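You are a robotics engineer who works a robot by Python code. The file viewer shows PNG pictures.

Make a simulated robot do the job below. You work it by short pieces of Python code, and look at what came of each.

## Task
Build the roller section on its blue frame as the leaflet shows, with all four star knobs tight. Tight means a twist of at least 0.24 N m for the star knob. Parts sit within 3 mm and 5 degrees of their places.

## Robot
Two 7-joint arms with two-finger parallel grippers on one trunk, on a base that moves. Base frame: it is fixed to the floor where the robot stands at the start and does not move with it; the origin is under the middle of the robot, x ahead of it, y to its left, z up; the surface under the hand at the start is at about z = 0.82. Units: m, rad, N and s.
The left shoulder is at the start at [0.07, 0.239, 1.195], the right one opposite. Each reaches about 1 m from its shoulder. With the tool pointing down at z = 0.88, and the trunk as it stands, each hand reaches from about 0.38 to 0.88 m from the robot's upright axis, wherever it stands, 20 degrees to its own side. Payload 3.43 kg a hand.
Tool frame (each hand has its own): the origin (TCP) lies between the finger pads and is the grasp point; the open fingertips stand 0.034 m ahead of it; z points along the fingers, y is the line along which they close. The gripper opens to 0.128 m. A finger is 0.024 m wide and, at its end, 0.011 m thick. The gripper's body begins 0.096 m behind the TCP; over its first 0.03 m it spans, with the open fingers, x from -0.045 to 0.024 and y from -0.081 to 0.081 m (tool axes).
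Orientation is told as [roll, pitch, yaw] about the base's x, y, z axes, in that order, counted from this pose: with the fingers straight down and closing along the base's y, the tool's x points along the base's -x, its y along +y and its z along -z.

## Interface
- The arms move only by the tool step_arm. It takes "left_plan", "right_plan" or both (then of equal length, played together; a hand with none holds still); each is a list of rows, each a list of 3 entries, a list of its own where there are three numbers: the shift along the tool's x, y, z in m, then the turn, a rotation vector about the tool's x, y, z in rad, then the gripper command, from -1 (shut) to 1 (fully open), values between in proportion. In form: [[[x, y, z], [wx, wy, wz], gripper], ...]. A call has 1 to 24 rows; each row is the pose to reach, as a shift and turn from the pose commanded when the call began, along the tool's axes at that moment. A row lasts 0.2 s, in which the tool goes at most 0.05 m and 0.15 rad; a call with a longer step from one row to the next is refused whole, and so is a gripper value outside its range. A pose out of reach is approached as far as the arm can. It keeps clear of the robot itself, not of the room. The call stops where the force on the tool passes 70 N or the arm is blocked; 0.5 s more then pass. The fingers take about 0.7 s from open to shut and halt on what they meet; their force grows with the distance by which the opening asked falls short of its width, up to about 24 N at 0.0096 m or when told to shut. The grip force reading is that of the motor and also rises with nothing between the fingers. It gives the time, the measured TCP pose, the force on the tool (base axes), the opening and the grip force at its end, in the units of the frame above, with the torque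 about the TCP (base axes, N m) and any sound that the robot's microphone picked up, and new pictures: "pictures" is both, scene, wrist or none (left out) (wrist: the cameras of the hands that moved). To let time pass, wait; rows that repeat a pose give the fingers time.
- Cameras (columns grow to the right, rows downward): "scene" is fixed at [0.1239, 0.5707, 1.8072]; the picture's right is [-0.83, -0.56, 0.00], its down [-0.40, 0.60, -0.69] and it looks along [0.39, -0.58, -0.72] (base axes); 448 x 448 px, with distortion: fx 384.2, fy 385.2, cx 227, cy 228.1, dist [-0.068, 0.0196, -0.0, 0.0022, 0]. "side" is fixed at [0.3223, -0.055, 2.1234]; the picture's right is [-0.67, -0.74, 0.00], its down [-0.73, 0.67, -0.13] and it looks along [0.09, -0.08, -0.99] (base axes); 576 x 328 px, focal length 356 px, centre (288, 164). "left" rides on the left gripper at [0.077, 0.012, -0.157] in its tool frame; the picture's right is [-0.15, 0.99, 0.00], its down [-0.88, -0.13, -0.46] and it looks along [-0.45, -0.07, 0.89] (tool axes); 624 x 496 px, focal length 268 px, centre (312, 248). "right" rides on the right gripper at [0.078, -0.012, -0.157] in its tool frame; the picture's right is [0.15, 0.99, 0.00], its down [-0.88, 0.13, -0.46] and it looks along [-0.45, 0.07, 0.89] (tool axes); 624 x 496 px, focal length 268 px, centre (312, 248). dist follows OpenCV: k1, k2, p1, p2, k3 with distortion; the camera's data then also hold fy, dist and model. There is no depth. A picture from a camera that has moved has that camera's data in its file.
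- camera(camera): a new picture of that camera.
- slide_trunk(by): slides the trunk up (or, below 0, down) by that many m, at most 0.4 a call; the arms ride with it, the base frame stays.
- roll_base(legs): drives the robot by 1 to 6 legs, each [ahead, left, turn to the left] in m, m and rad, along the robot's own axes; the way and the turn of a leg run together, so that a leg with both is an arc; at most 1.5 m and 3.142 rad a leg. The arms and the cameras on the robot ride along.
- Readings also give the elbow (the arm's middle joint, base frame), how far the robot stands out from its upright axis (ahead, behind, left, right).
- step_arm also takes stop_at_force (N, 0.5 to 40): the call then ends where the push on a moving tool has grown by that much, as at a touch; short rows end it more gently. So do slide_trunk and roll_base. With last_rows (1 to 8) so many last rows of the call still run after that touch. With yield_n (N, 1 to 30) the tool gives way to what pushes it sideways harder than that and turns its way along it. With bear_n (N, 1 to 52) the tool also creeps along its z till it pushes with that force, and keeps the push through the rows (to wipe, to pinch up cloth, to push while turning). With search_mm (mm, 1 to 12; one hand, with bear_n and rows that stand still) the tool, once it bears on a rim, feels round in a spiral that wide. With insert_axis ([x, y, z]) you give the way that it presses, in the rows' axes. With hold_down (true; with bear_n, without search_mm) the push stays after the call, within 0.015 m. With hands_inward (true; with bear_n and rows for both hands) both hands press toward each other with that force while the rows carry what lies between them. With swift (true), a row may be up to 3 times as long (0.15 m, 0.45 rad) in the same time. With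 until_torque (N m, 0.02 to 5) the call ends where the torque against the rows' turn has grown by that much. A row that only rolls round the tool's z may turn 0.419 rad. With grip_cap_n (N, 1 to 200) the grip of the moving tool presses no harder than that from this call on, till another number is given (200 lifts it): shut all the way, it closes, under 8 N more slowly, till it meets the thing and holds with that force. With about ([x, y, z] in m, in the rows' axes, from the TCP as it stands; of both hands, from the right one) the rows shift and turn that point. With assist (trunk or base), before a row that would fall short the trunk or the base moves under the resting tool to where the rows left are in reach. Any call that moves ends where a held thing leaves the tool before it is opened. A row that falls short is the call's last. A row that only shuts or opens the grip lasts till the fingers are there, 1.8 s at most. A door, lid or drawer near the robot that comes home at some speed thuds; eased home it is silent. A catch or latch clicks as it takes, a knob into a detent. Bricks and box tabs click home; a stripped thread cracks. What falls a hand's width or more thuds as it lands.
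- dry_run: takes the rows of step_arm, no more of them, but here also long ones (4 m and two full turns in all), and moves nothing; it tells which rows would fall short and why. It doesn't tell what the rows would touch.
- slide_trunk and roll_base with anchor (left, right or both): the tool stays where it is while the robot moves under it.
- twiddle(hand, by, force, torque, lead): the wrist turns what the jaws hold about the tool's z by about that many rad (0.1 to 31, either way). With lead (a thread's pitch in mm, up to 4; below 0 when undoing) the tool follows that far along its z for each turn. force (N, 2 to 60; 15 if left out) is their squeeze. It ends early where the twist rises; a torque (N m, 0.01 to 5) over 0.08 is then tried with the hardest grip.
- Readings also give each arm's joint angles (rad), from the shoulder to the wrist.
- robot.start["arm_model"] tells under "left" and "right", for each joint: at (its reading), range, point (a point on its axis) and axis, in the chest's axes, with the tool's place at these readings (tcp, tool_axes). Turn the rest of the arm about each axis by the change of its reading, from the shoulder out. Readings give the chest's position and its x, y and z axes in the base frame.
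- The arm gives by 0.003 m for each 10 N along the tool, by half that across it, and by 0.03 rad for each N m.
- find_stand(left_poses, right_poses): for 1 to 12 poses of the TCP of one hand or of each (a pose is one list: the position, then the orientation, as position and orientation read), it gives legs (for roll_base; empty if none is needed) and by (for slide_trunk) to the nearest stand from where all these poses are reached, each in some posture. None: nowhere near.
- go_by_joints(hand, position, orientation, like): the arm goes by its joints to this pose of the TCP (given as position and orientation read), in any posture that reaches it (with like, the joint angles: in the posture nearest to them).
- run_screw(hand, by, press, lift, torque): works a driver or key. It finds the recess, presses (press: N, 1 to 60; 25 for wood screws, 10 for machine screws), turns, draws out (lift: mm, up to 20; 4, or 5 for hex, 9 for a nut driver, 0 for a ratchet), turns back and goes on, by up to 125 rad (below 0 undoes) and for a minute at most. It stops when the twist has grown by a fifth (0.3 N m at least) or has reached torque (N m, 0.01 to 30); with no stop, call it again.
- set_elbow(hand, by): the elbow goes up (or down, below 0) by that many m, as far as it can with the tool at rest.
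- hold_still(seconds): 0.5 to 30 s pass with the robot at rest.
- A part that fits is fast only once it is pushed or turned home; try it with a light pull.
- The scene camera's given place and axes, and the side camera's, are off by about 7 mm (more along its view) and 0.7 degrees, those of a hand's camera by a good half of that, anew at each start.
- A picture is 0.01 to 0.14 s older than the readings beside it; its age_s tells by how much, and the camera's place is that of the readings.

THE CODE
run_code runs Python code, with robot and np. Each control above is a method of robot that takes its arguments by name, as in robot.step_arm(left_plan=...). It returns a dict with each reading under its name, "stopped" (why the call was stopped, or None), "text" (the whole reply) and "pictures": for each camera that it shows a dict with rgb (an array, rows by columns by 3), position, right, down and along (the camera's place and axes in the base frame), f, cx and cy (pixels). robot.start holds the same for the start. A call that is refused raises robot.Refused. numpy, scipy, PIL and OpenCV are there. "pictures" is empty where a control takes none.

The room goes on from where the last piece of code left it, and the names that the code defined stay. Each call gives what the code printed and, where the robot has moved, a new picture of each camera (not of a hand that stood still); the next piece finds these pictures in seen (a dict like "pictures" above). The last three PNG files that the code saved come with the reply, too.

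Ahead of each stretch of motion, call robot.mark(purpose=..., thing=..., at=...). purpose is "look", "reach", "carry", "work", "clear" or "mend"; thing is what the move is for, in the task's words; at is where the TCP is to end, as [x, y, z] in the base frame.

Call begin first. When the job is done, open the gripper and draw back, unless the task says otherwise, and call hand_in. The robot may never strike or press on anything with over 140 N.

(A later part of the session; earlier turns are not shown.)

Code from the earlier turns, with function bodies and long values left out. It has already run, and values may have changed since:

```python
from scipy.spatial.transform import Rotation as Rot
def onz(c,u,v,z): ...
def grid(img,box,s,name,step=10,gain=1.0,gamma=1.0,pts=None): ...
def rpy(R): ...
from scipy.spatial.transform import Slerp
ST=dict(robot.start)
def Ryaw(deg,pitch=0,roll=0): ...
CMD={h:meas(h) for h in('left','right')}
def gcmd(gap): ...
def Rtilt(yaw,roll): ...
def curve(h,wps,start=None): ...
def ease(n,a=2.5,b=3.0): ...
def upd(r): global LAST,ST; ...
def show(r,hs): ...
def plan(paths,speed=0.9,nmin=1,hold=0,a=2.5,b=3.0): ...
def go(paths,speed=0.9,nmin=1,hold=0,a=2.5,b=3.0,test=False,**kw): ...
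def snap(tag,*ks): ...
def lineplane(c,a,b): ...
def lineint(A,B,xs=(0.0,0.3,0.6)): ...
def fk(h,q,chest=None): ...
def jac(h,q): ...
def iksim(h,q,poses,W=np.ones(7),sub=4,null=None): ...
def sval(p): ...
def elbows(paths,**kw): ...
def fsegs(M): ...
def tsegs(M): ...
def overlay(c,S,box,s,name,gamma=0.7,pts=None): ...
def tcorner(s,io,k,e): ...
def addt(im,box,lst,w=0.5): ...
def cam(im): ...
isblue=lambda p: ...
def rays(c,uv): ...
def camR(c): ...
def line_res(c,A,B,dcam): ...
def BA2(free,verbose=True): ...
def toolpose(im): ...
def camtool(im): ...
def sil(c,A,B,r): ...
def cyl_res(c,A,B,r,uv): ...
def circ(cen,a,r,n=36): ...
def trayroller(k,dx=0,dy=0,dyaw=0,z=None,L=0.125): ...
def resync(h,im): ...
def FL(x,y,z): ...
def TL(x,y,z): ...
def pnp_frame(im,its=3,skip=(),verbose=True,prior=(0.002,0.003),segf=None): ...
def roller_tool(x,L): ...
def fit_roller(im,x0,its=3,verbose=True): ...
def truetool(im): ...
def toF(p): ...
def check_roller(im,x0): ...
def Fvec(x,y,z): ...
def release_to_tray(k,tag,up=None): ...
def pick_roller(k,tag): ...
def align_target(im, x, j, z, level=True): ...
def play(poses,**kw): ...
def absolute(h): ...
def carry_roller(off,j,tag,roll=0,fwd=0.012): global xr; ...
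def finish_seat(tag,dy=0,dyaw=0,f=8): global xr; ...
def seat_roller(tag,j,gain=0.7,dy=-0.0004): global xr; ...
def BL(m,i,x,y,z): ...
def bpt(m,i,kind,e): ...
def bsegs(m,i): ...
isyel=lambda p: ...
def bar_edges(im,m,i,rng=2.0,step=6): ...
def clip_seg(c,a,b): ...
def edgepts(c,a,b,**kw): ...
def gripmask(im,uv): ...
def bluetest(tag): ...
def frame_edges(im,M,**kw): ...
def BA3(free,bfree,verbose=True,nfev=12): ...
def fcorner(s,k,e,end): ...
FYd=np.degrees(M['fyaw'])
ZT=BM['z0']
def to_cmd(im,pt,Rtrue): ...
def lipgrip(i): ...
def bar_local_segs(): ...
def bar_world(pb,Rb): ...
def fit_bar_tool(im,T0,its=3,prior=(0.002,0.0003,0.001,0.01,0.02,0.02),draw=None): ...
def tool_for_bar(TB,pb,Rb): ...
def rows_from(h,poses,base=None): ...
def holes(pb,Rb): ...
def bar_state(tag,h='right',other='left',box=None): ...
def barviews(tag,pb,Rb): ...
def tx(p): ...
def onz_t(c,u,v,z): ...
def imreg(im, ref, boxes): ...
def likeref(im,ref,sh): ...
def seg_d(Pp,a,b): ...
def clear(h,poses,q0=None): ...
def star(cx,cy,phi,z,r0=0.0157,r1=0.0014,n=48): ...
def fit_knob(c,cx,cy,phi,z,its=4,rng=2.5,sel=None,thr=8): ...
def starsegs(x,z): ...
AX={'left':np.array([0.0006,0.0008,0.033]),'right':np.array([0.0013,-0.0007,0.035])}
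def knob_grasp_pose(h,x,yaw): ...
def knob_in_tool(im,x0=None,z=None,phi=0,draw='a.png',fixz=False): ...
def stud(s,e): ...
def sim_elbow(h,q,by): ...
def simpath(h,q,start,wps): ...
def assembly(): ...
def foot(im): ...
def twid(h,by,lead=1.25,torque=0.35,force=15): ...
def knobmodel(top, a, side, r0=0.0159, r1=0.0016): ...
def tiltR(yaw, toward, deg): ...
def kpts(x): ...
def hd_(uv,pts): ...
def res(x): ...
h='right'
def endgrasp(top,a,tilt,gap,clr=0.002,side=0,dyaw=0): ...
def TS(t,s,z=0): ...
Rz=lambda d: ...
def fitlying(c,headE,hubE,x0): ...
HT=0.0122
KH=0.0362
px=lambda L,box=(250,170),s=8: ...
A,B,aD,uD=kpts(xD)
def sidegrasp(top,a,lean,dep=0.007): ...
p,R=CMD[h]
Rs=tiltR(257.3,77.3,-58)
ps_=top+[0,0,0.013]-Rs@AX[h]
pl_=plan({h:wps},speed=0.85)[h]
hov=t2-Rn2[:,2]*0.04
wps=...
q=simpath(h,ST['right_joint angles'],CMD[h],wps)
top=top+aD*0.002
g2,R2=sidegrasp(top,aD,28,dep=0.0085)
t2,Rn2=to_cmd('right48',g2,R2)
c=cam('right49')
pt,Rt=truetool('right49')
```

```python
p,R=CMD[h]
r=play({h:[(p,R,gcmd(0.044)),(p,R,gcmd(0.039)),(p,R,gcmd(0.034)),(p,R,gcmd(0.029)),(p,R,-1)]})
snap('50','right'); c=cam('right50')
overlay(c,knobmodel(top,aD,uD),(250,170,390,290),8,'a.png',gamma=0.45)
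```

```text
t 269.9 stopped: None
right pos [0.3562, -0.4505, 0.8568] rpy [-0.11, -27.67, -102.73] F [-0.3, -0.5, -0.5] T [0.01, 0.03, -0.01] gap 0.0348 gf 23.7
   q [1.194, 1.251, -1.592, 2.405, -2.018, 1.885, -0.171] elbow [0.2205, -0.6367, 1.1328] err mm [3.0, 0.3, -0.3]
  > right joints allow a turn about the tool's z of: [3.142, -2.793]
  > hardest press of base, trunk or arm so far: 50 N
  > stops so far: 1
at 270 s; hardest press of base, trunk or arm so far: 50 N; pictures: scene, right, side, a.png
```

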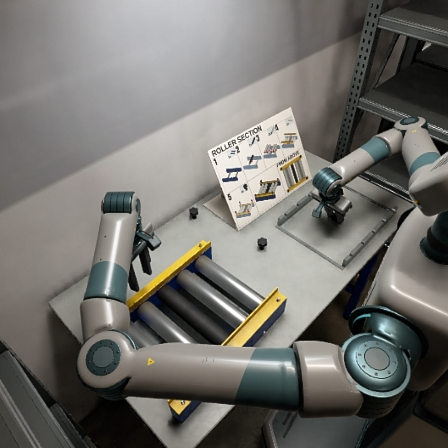

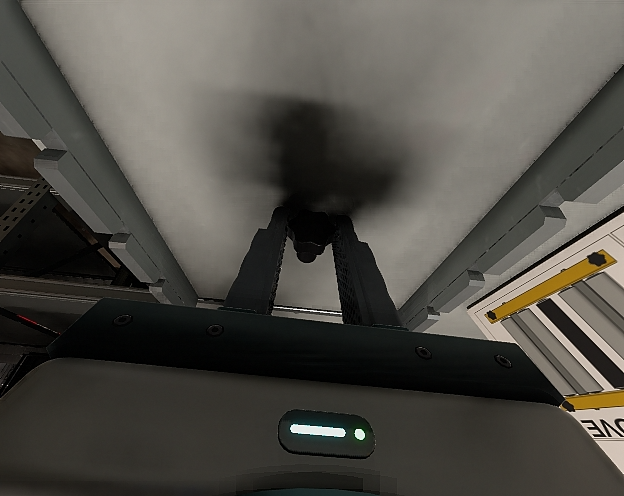

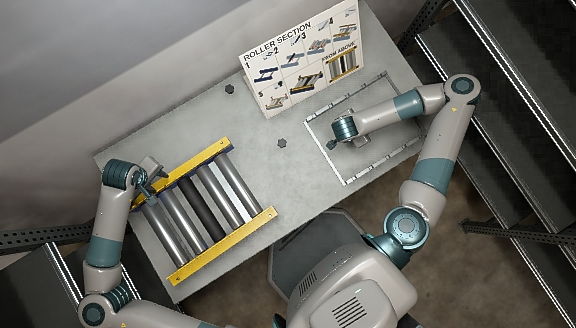

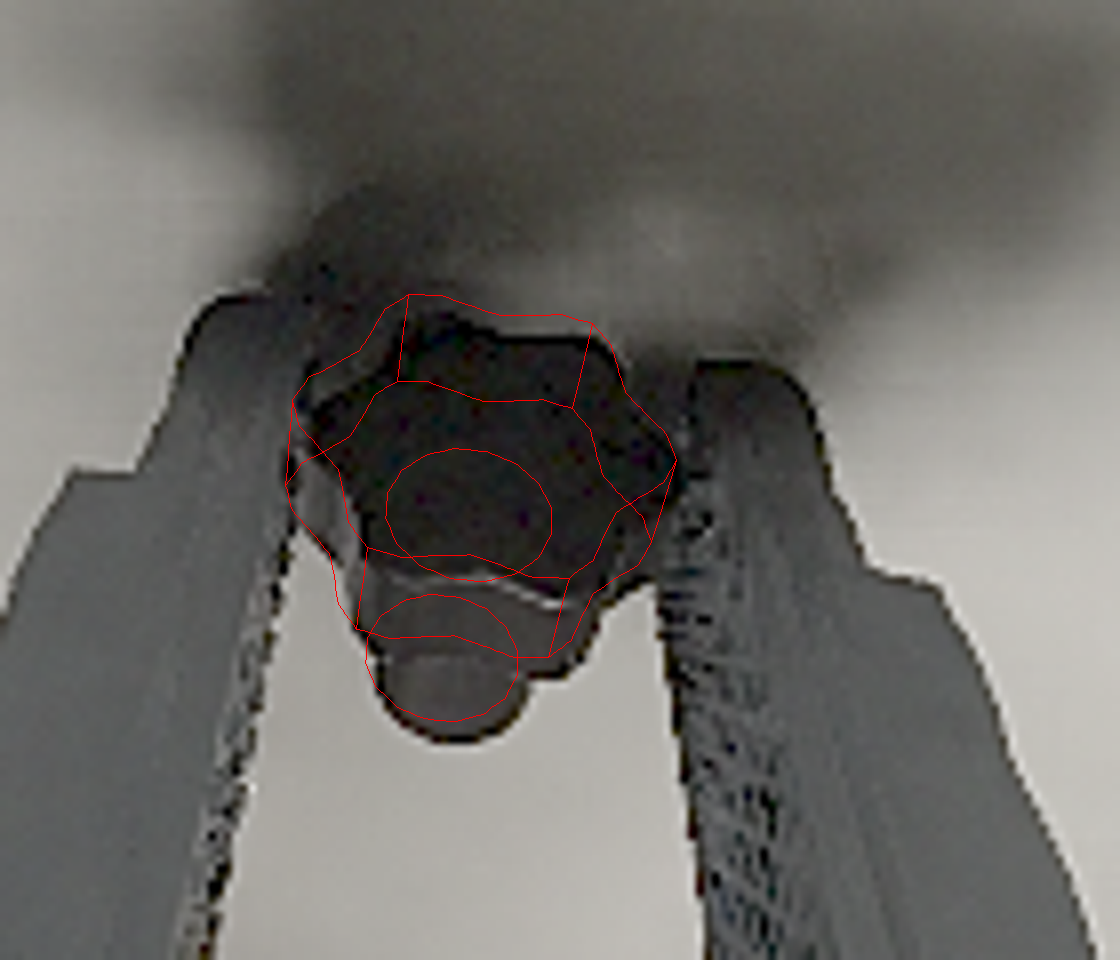

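```python
pt,Rt=truetool('right49'); hin=(top+aD*HT/2-pt)@Rt; hin[1]=AX[h][1]; ain=aD@Rt; ain[1]=0; ain/=np.linalg.norm(ain)
p,R=CMD[h]; Rcorr=toolpose('right49')[1].T@truetool('right49')[1]   # true = read @ Rcorr
ar=R@Rcorr@ain; ax=np.cross(ar,[0,0,-1.]); ang=np.arctan2(np.linalg.norm(ax),-ar[2]); ax/=np.linalg.norm(ax)
print(np.round(ar,3),np.degrees(ang))
off=toolpose('right49')[0]-truetool('right49')[0]; offT=off@R
hc0=p+R@hin; hc1=TS(0.44,-0.345,hc0[2]+(KH-HT/2-0.0162)+0.008)
wps=[]
for f,dz,m in((0.04,0.014,0),(0.3,0.027,0.3),(0.7,0.03,0.75),(1,hc1[2]-hc0[2],1)):
    Rf=Rot.from_rotvec(ax*ang*f).as_matrix()@R; hc=hc0+(hc1-hc0)*m; hc[2]=hc0[2]+dz; wps.append((hc-Rf@hin,Rf,-1))
q=simpath(h,ST['right_joint angles'],CMD[h],wps)
print(np.degrees(rpy(wps[-1][1])))
robot.mark(purpose='mend',thing='star knob that tipped over',at=[float(v) for v in wps[-1][0]-[0,0,0.008]])
r=go({h:wps},speed=0.8,a=3)
snap('51','right','scene'); c=cam('right51')
pt,Rt=truetool('right51'); a_=Rt@ain; tp_=pt+Rt@hin-a_*HT/2; print('axis',np.round(a_,3),'foot',tp_+a_*KH-[0,0,ZT])
overlay(c,knobmodel(tp_,a_,Rt[:,1]),(250,170,390,290),8,'a.png',gamma=0.5)
grid(cam('scene51')['rgb'],(295,165,375,235),12,'b.png',gamma=0.7)
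```

```text
[-0.219 -0.976  0.014] 90.77414319133725
fore,barrel,hand,wall min mm [216. 210. 147. 362.] end [216. 210. 147. 362.] elbow s [-0.651 -0.585] q [ 1.22  1.66 -1.9   1.82 -0.32  0.96 -2.08] elbow [ 0.057 -0.669  1.188]
[-1.41855283e-08  6.27741432e+01 -1.02657662e+02]
t 273.8 stopped: None
right pos [0.366, -0.4416, 0.8686] rpy [0.0, 62.91, -102.85] F [0.0, -0.2, -0.1] T [-0.02, 0.0, -0.02] gap 0.0348 gf 23.9
   q [1.169, 1.667, -1.857, 1.834, -0.314, 0.953, -2.089] elbow [0.0599, -0.6702, 1.1893] err mm [0.7, 0.6, 0.5]
  > right joints allow a turn about the tool's z of: [5.061, -0.873]
  > hardest press of base, trunk or arm so far: 50 N
  > stops so far: 1
axis [-0.001  0.003 -1.   ] foot [ 0.36919122 -0.41847864  0.00930261]
at 274 s; hardest press of base, trunk or arm so far: 50 N; pictures: scene, right, side, a.png, b.png
```

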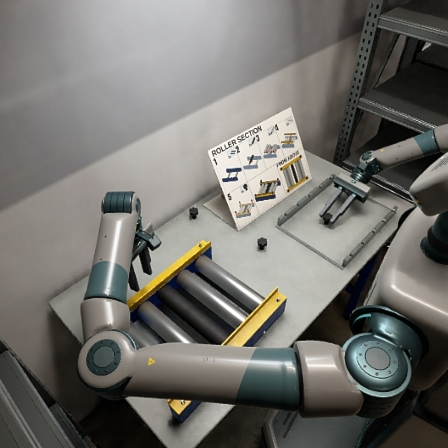

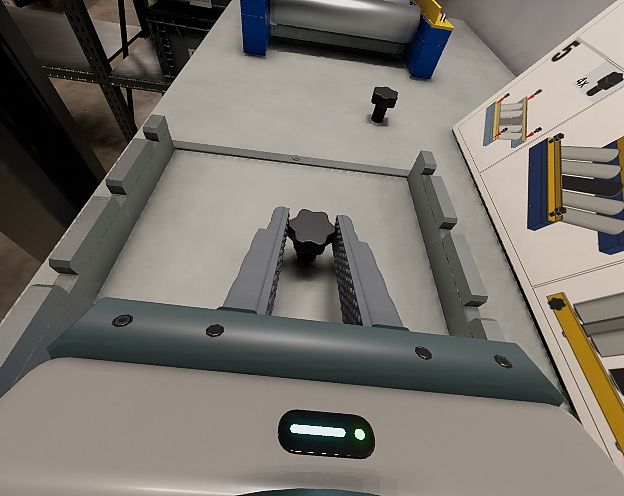

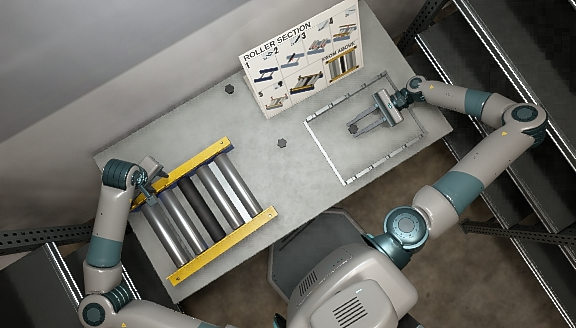

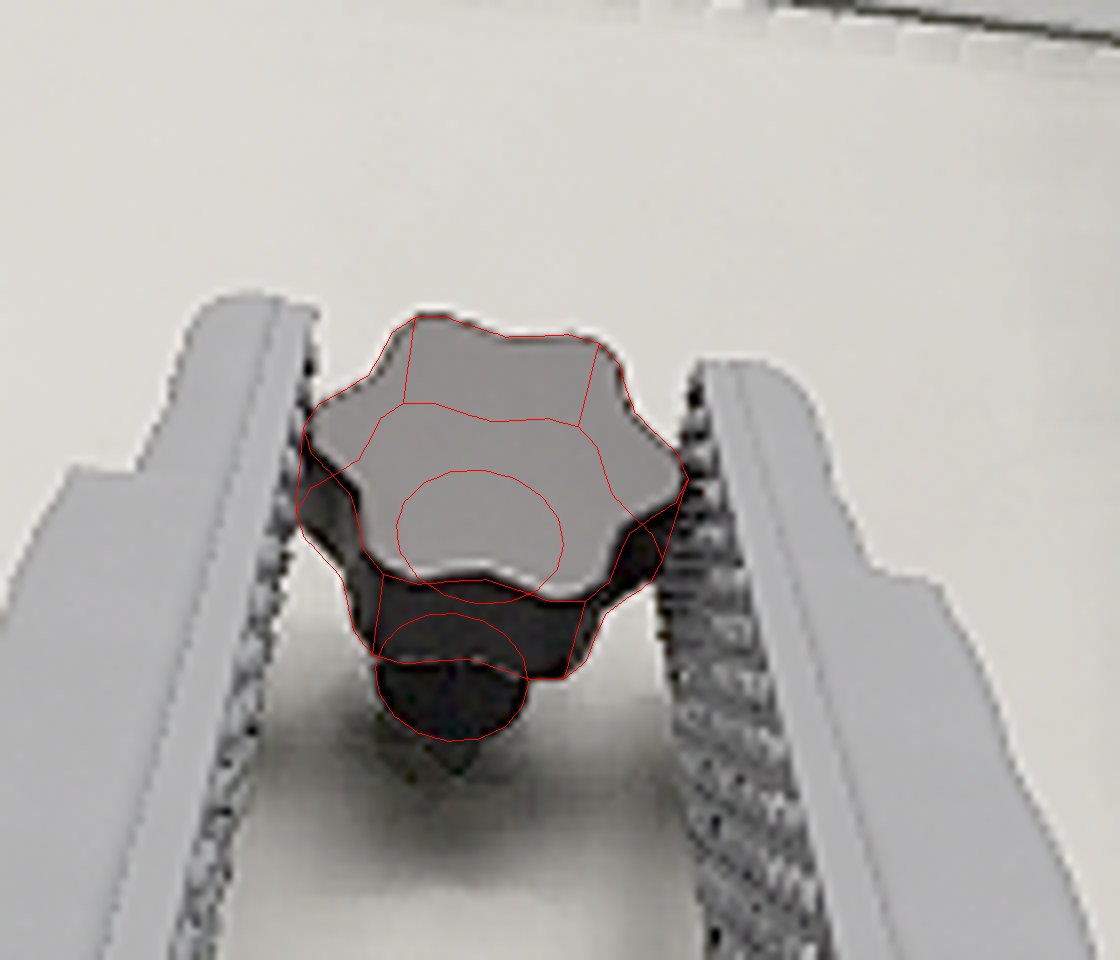

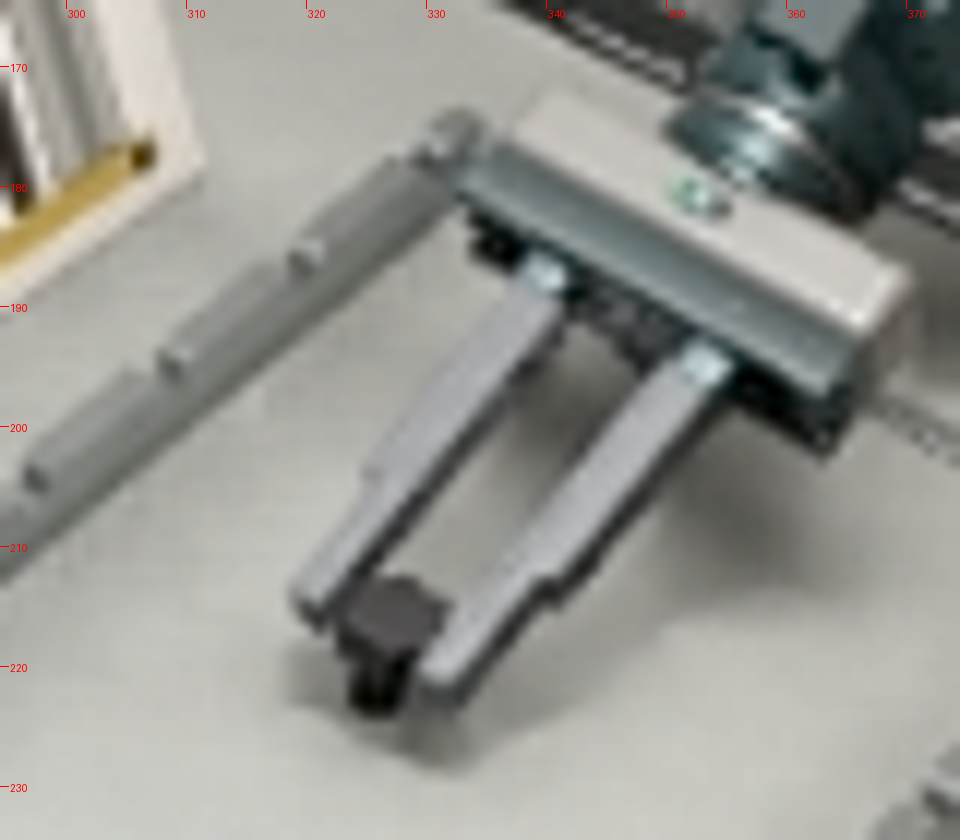

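```python
resync(h,'right51'); p,R=CMD[h]
r=go({h:[(p-[0,0,0.013],R,-1)]},speed=0.06,stop_at_force=2)
snap('52','right'); c=cam('right52')
pt,Rt=truetool('right52'); a_=Rt@ain; tp_=pt+Rt@hin-a_*HT/2; print('axis',np.round(a_,3),'foot',tp_+a_*KH-[0,0,ZT])
overlay(c,knobmodel(tp_,a_,Rt[:,1]),(250,170,390,290),8,'a.png',gamma=0.5)
```

```text
t 275.5 stopped: stopped in row 6 (right hand): the force on the tool changed by as much as was asked; the commanded pose now lies on the row's line, as far along as the tool got
right pos [0.3666, -0.4416, 0.8617] rpy [-0.46, 63.2, -103.02] F [-0.7, 0.5, 1.8] T [0.04, 0.04, 0.05] gap 0.0348 gf 23.9
   q [1.159, 1.655, -1.864, 1.82, -0.3, 0.953, -2.11] elbow [0.0612, -0.6674, 1.1883] err mm [0.0, 0.0, 0.0]
  > right joints allow a turn about the tool's z of: [5.061, -0.873]
  > hardest press of base, trunk or arm so far: 50 N
  > stops so far: 1
  > stopped in row 6 (right hand): the force on the tool changed by as much as was asked; the commanded pose now lies on the row's line, as far along as the tool got
axis [-0.003  0.007 -1.   ] foot [ 0.36947081 -0.41863643  0.00348717]
at 276 s; hardest press of base, trunk or arm so far: 50 N; pictures: scene, right, side, a.png
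```

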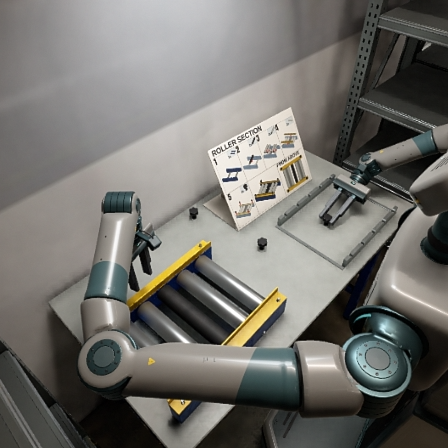

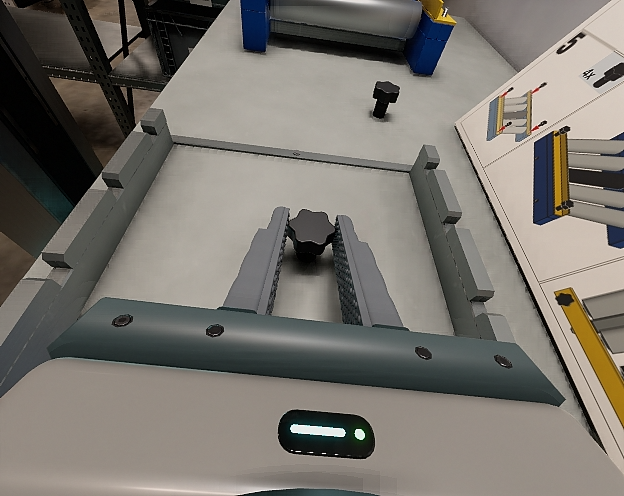

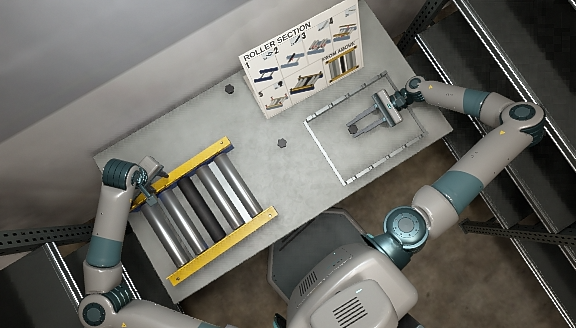

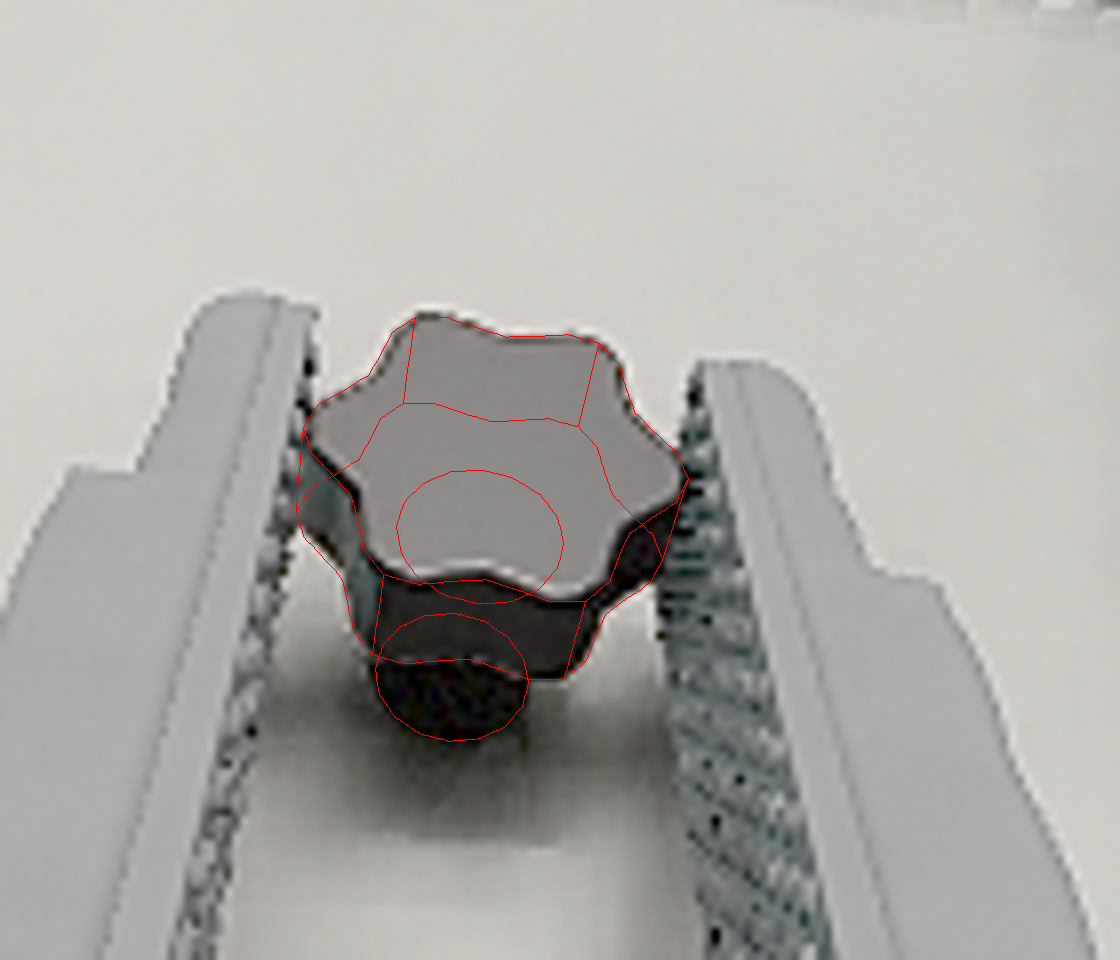

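```python
p,R=CMD[h]
r=play({h:[(p,R,gcmd(0.029)),(p,R,gcmd(0.033)),(p,R,gcmd(0.037)),(p,R,gcmd(0.042)),(p,R,gcmd(0.058))]})
snap('53','right'); c=cam('right53')
overlay(c,knobmodel(tp_,a_,Rt[:,1]),(250,170,390,290),8,'a.png',gamma=0.5)
```

```text
t 277.4 stopped: None
right pos [0.3652, -0.4422, 0.8613] rpy [0.06, 62.97, -102.73] F [0.1, -0.4, -0.3] T [0.02, -0.01, 0.03] gap 0.0582 gf 0.2
   q [1.157, 1.658, -1.862, 1.824, -0.304, 0.948, -2.11] elbow [0.0608, -0.6724, 1.1899] err mm [-1.4, -0.6, -0.4]
  > right joints allow a turn about the tool's z of: [5.061, -0.873]
  > hardest press of base, trunk or arm so far: 50 N
  > stops so far: 1
at 277 s; hardest press of base, trunk or arm so far: 50 N; pictures: scene, right, side, a.png
```

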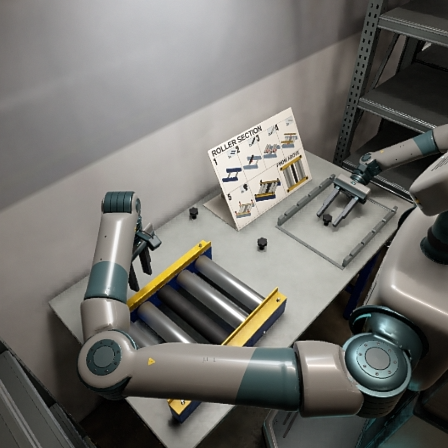

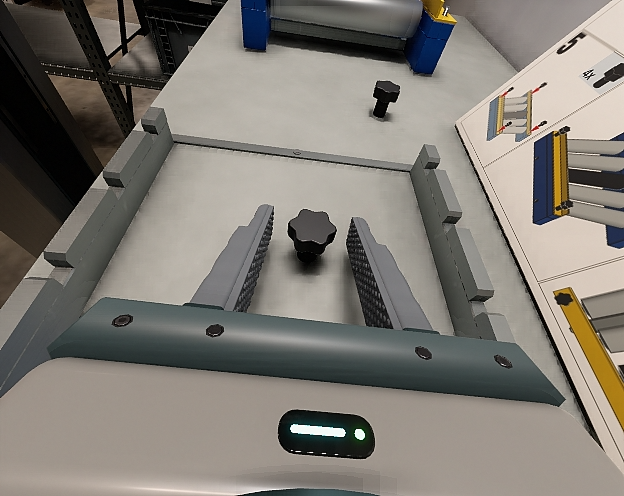

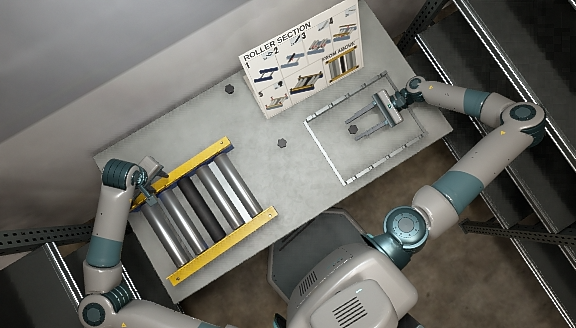

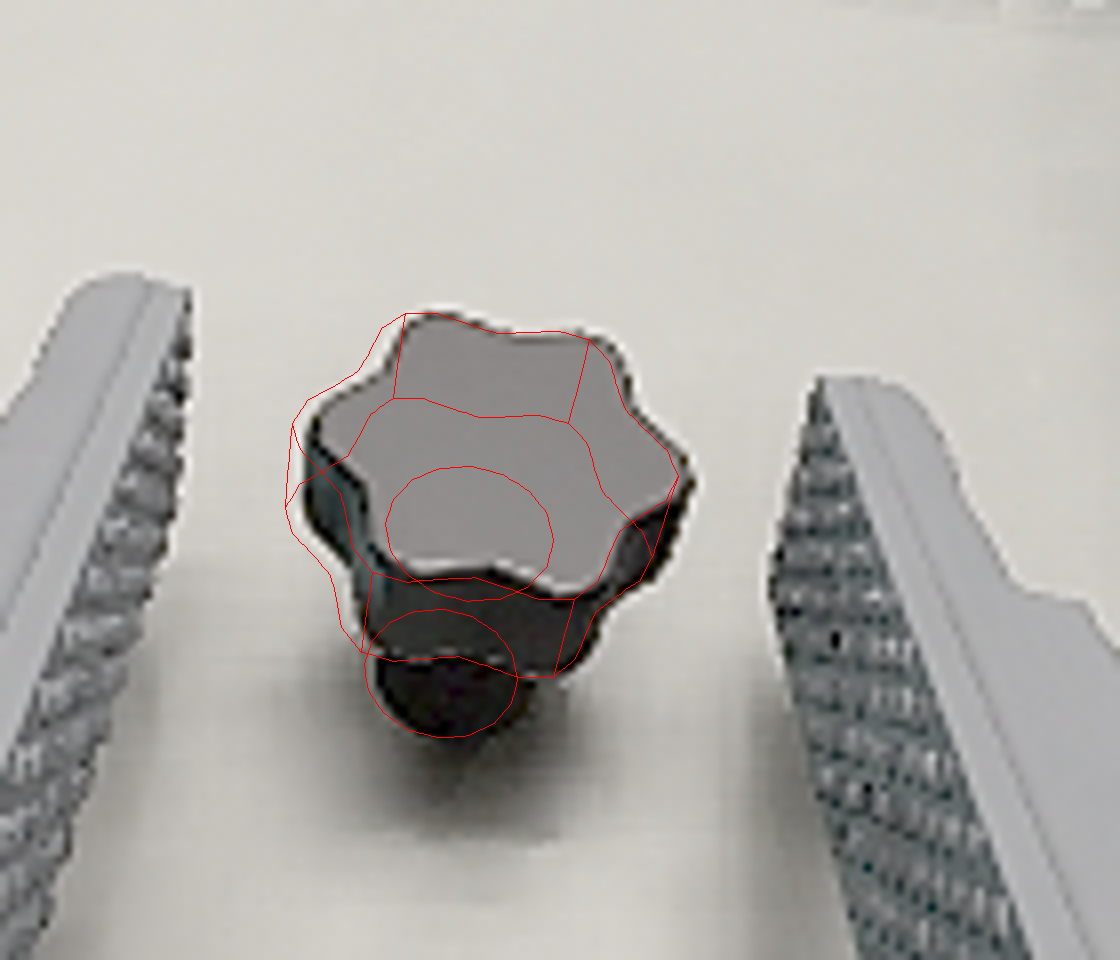

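```python
ZK=0.8525
x,e=fit_knob(c,tp_[0],tp_[1],np.radians(-12.7),ZT+KH+0.002)
resync(h,'right53'); p,R=CMD[h]
yawD=-72.7
g,Rg=knob_grasp_pose(h,x,yawD); t,Rn=to_cmd('right53',g,Rg)
tip0=p+R@AX[h]; tip1=t+Rn@AX[h]+[0,0,0.022]
sl=Slerp([0,1],Rot.from_matrix([R,Rn])); wps=[]
for f,m in((0.12,0.45),(0.4,0.9),(0.7,1),(1,1)):
    Rf=sl(f).as_matrix(); wps.append((tip0+(tip1-tip0)*m-Rf@AX[h],Rf,gcmd(0.058)))
q=simpath(h,ST['right_joint angles'],CMD[h],wps)
robot.mark(purpose='reach',thing='star knob',at=[float(v) for v in g])
r=go({h:wps},speed=0.8)
snap('54','right'); c=cam('right54')
x,e=fit_knob(c,x[0],x[1],x[2],ZK)
overlay(c,starsegs(x,ZK),(250,170,390,290),8,'a.png',gamma=0.5,pts=e)
```

```text
knob [ 0.3716 -0.4171] phi -13.8 [15.52  1.61] 102
fore,barrel,hand,wall min mm [213. 206. 144. 342.] end [287. 267. 153. 352.] elbow s [-0.649 -0.626] q [ 1.27  1.46 -1.45  2.38 -1.72  1.47 -0.96] elbow [ 0.143 -0.663  1.175]
t 280.4 stopped: None
right pos [0.3722, -0.4176, 0.8998] rpy [0.06, 0.23, -72.77] F [0.2, -0.4, -0.2] T [0.01, 0.02, -0.01] gap 0.0582 gf 0.0
   q [1.227, 1.473, -1.407, 2.388, -1.723, 1.471, -0.955] elbow [0.1401, -0.6636, 1.1766] err mm [-0.5, 0.6, 0.3]
  > right joints allow a turn about the tool's z of: [3.84, -1.92]
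  > hardest press of base, trunk or arm so far: 50 N
  > stops so far: 1
knob [ 0.3693 -0.4181] phi -13.3 [15.27  1.38] 62
at 280 s; hardest press of base, trunk or arm so far: 50 N; pictures: scene, right, side, a.png
```

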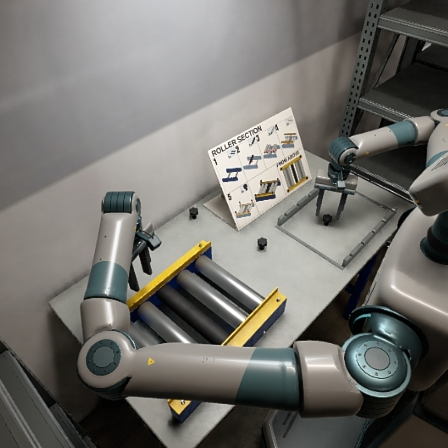

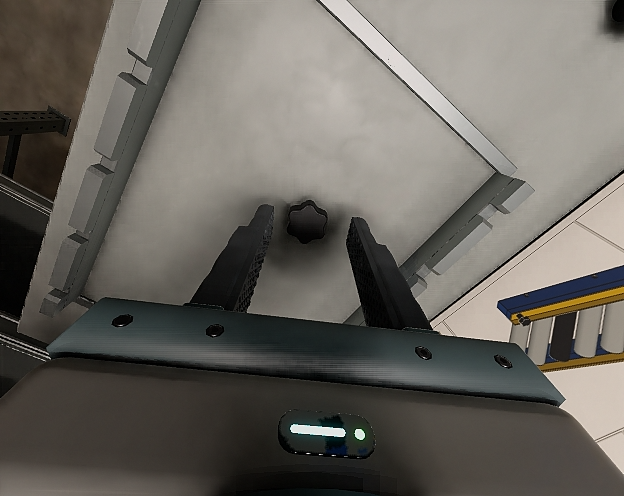

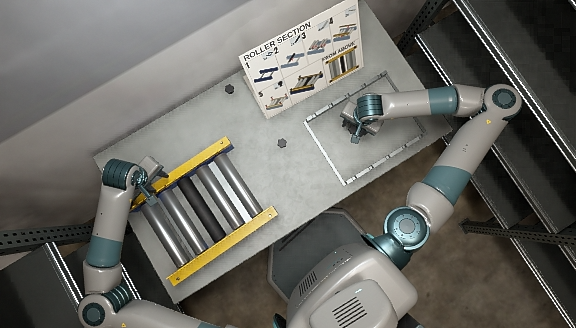

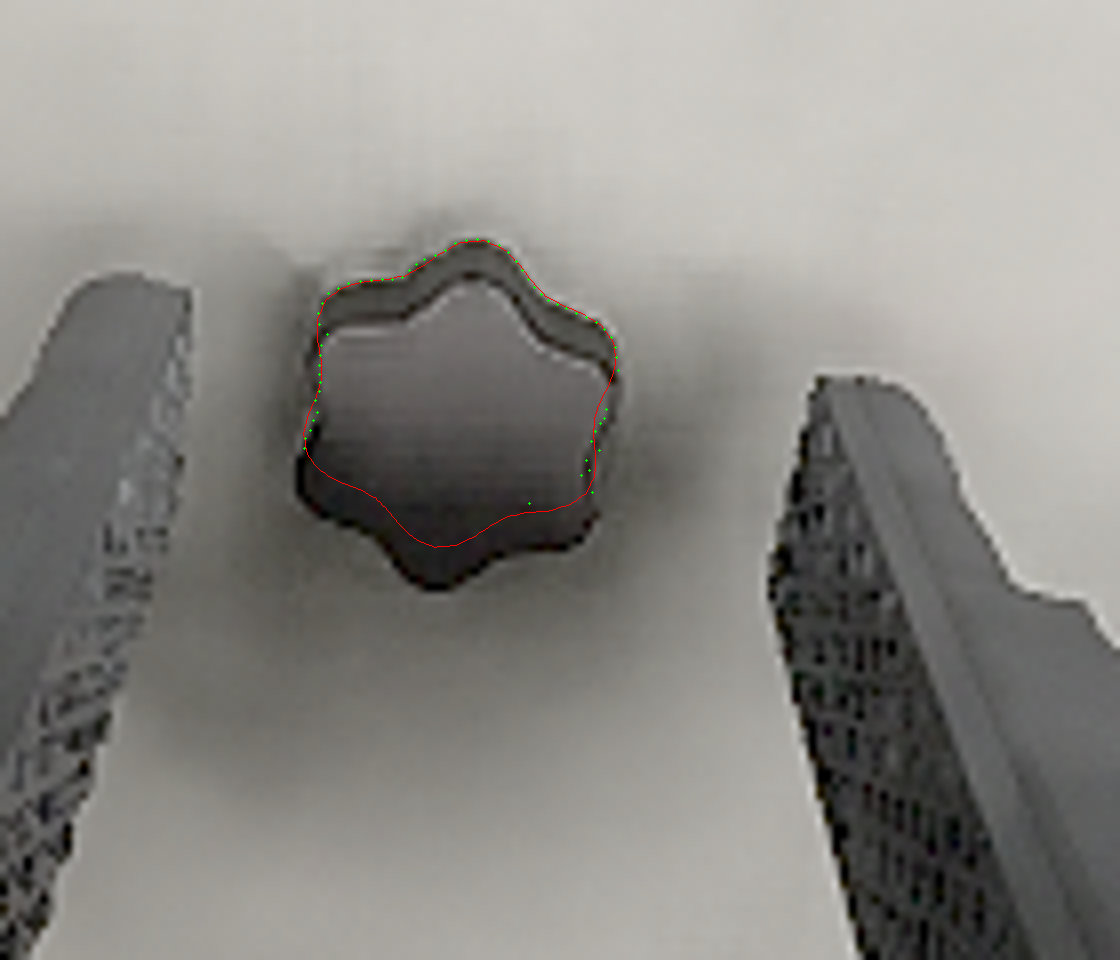

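```python
p0_=onz(c,250+455/8-.5,170+433/8-.5,ZK)
x,e=fit_knob(c,p0_[0],p0_[1],x[2],ZK,rng=2)
overlay(c,starsegs(x,ZK)+starsegs(x,ZK-HT),(250,170,390,290),8,'a.png',gamma=0.5,pts=e)
pt,Rt=truetool('right54'); print(np.round((np.array([x[0],x[1],ZK])-pt)@Rt,4))
```

```text
knob [ 0.3709 -0.4226] phi -13.7 [15.53  1.57] 96
[-0.0043 -0.0037  0.0478]
at 280 s; hardest press of base, trunk or arm so far: 50 N; pictures: a.png
```

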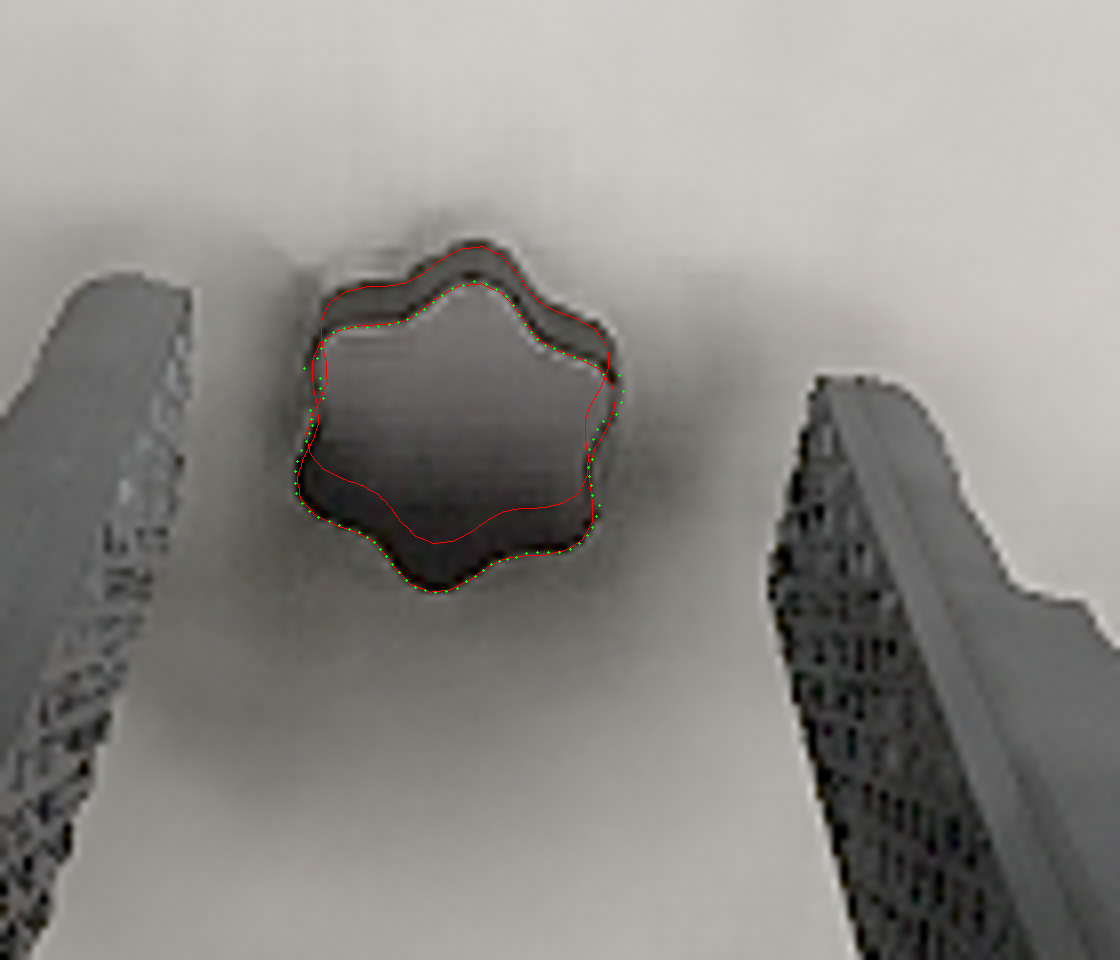

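```python
g,Rg=knob_grasp_pose(h,x,-73.6); resync(h,'right54'); t,Rn=to_cmd('right54',g,Rg); p,R=CMD[h]
r=go({h:[(t+[0,0,0.013],Rn,gcmd(0.054)),(t,Rn,gcmd(0.048))]},speed=0.16,stop_at_force=4)
snap('55','right'); xk=knob_in_tool('right55')
```

```text
t 282.4 stopped: None
right pos [0.3713, -0.4244, 0.8768] rpy [-0.29, 0.11, -73.45] F [0.0, -1.0, 0.0] T [0.01, -0.01, 0.01] gap 0.0484 gf 0.1
   q [1.18, 1.475, -1.435, 2.365, -1.777, 1.422, -0.96] elbow [0.1396, -0.6645, 1.1751] err mm [-0.7, -0.7, -0.7]
  > right joints allow a turn about the tool's z of: [3.84, -1.92]
  > hardest press of base, trunk or arm so far: 50 N
  > stops so far: 1
knob [ 0.0014 -0.0003] phi 0.2 [15.54  1.62] 65
off the axis mm [0.1 0.4]
at 282 s; hardest press of base, trunk or arm so far: 50 N; pictures: scene, right, side, a.png
```

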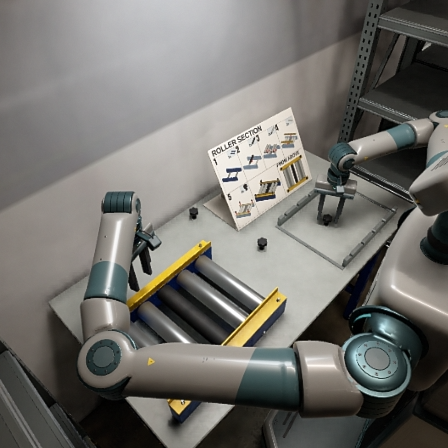

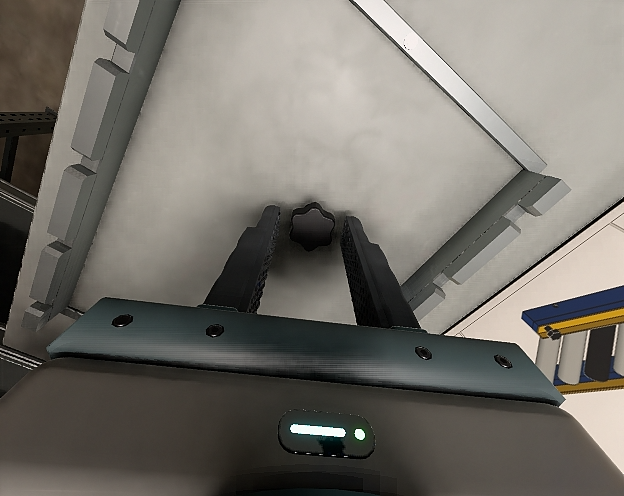

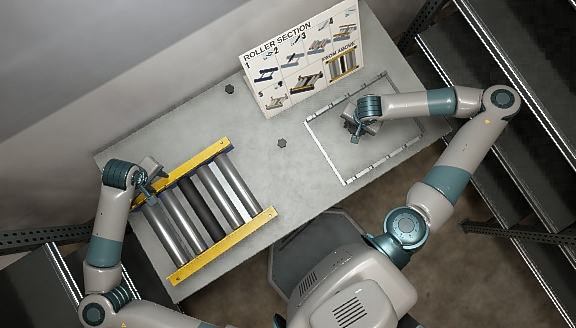

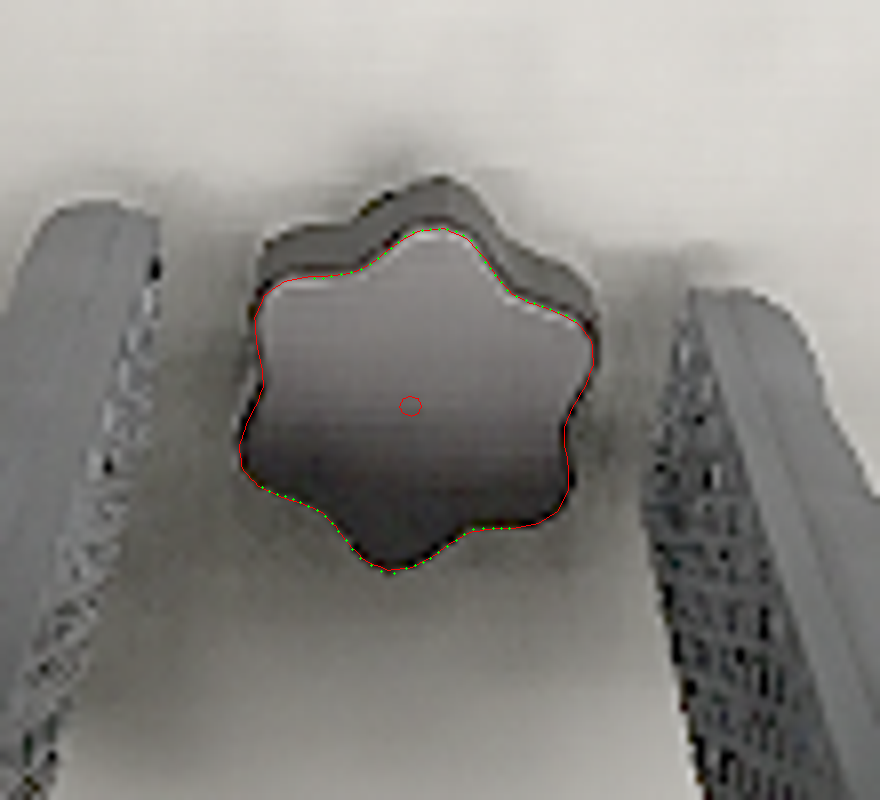

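```python
p,R=CMD[h]
r=play({h:[(p,R,gcmd(0.041)),(p,R,gcmd(0.034)),(p,R,gcmd(0.028)),(p,R,-1)]})
snap('56','right'); xk=knob_in_tool('right56')
KT=np.array([xk[0],xk[1],truetool('right55')[0][2]-ZT]); print(KT)
absolute(h); p,R=CMD[h]
Rk=Ryaw(FYd-90); tgt=stud(-1,-1)+[0,0,0.035]-Rk@KT
wps=[(p+[0.005,0.01,0.06],R,-1),(np.array([0.42,-0.26,0.995]),Ryaw(-84),-1),(tgt+[0.035,-0.09,0.006],Ryaw(-94),-1),(tgt,Rk,-1)]
q=simpath(h,ST['right_joint angles'],CMD[h],wps)
rr=go({h:wps},test=True)
```

```text
t 283.9 stopped: None
right pos [0.3711, -0.4241, 0.877] rpy [0.06, 0.06, -73.4] F [-1.3, 0.2, 0.3] T [-0.03, -0.05, 0.0] gap 0.0309 gf 23.5
   q [1.178, 1.48, -1.433, 2.37, -1.782, 1.415, -0.96] elbow [0.1365, -0.664, 1.1734] err mm [-0.9, -0.4, -0.5]
  > right joints allow a turn about the tool's z of: [3.84, -1.92]
  > hardest press of base, trunk or arm so far: 50 N
  > stops so far: 1
knob [ 0.0014 -0.0005] phi -0.0 [15.55  1.66] 66
off the axis mm [0.1 0.2]
[ 0.00136682 -0.00053864  0.06045612]
fore,barrel,hand,wall min mm [230. 256. 147. 332.] end [232. 459. 341. 465.] elbow s [-0.627 -0.195] q [ 1.53  0.19 -1.4   2.34 -1.48  1.71  0.72] elbow [ 0.496 -0.29   1.185]
15 rows every row is in reach
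at 284 s; hardest press of base, trunk or arm so far: 50 N; pictures: scene, right, side, a.png
```

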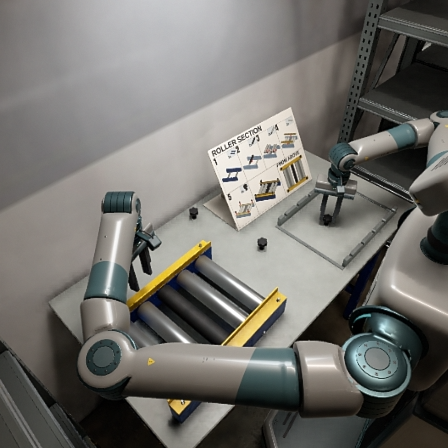

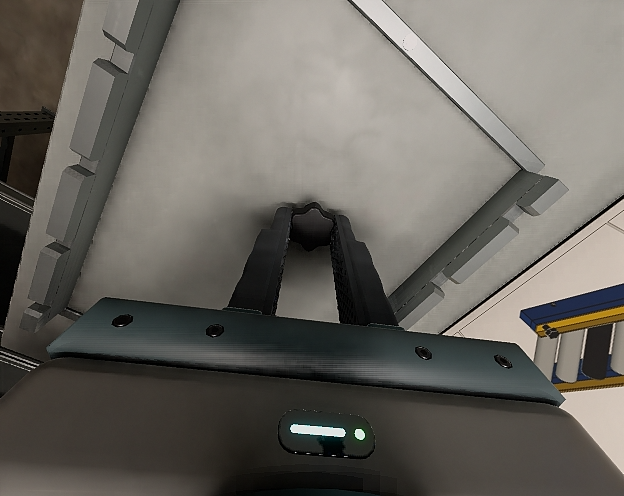

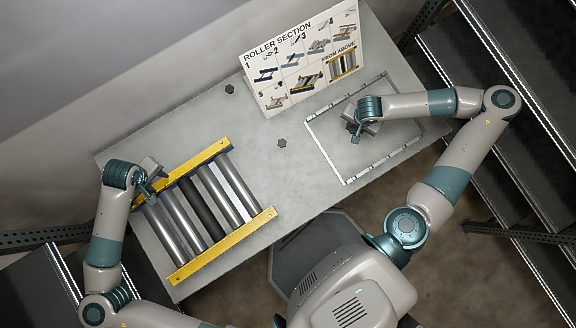

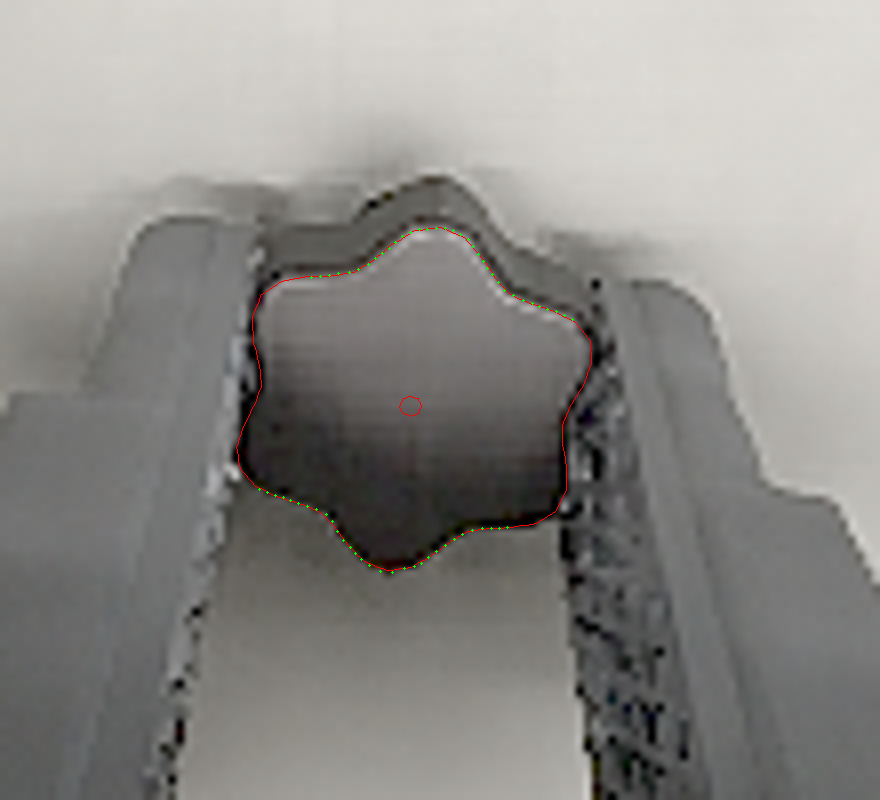

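```python
tgt=stud(-1,-1)+[0,0,0.045]-Rk@KT
wps=[(p+[0.005,0.01,0.06],R,-1),(np.array([0.42,-0.26,0.995]),Ryaw(-84),-1),(tgt+[0.035,-0.09,0.004],Ryaw(-94),-1),(tgt,Rk,-1)]
robot.mark(purpose='carry',thing='star knob',at=[float(v) for v in stud(-1,-1)-Rk@KT])
r=go({h:wps},speed=0.85)
snap('57','right'); c=cam('right57')
overlay(c,assembly(),(250,130,390,270),8,'a.png',gamma=0.6)
grid(c['rgb'],(290,175,340,215),20,'b.png',step=5)
print(foot('right57')-stud(-1,-1))
```

```text
t 288.2 stopped: None
right pos [0.3392, 0.0052, 1.0075] rpy [-0.29, -0.06, -97.52] F [0.0, -0.9, -0.8] T [0.01, 0.04, 0.0] gap 0.0309 gf 23.6
   q [1.583, 0.192, -1.429, 2.358, -1.459, 1.663, 0.728] elbow [0.4966, -0.2921, 1.2118] err mm [-0.5, -0.3, -2.5]
  > right joints allow a turn about the tool's z of: [2.269, -3.665]
  > hardest press of base, trunk or arm so far: 50 N
  > stops so far: 1
[-0.00188062 -0.00017578  0.04361339]
at 288 s; hardest press of base, trunk or arm so far: 50 N; pictures: scene, right, side, a.png, b.png
```

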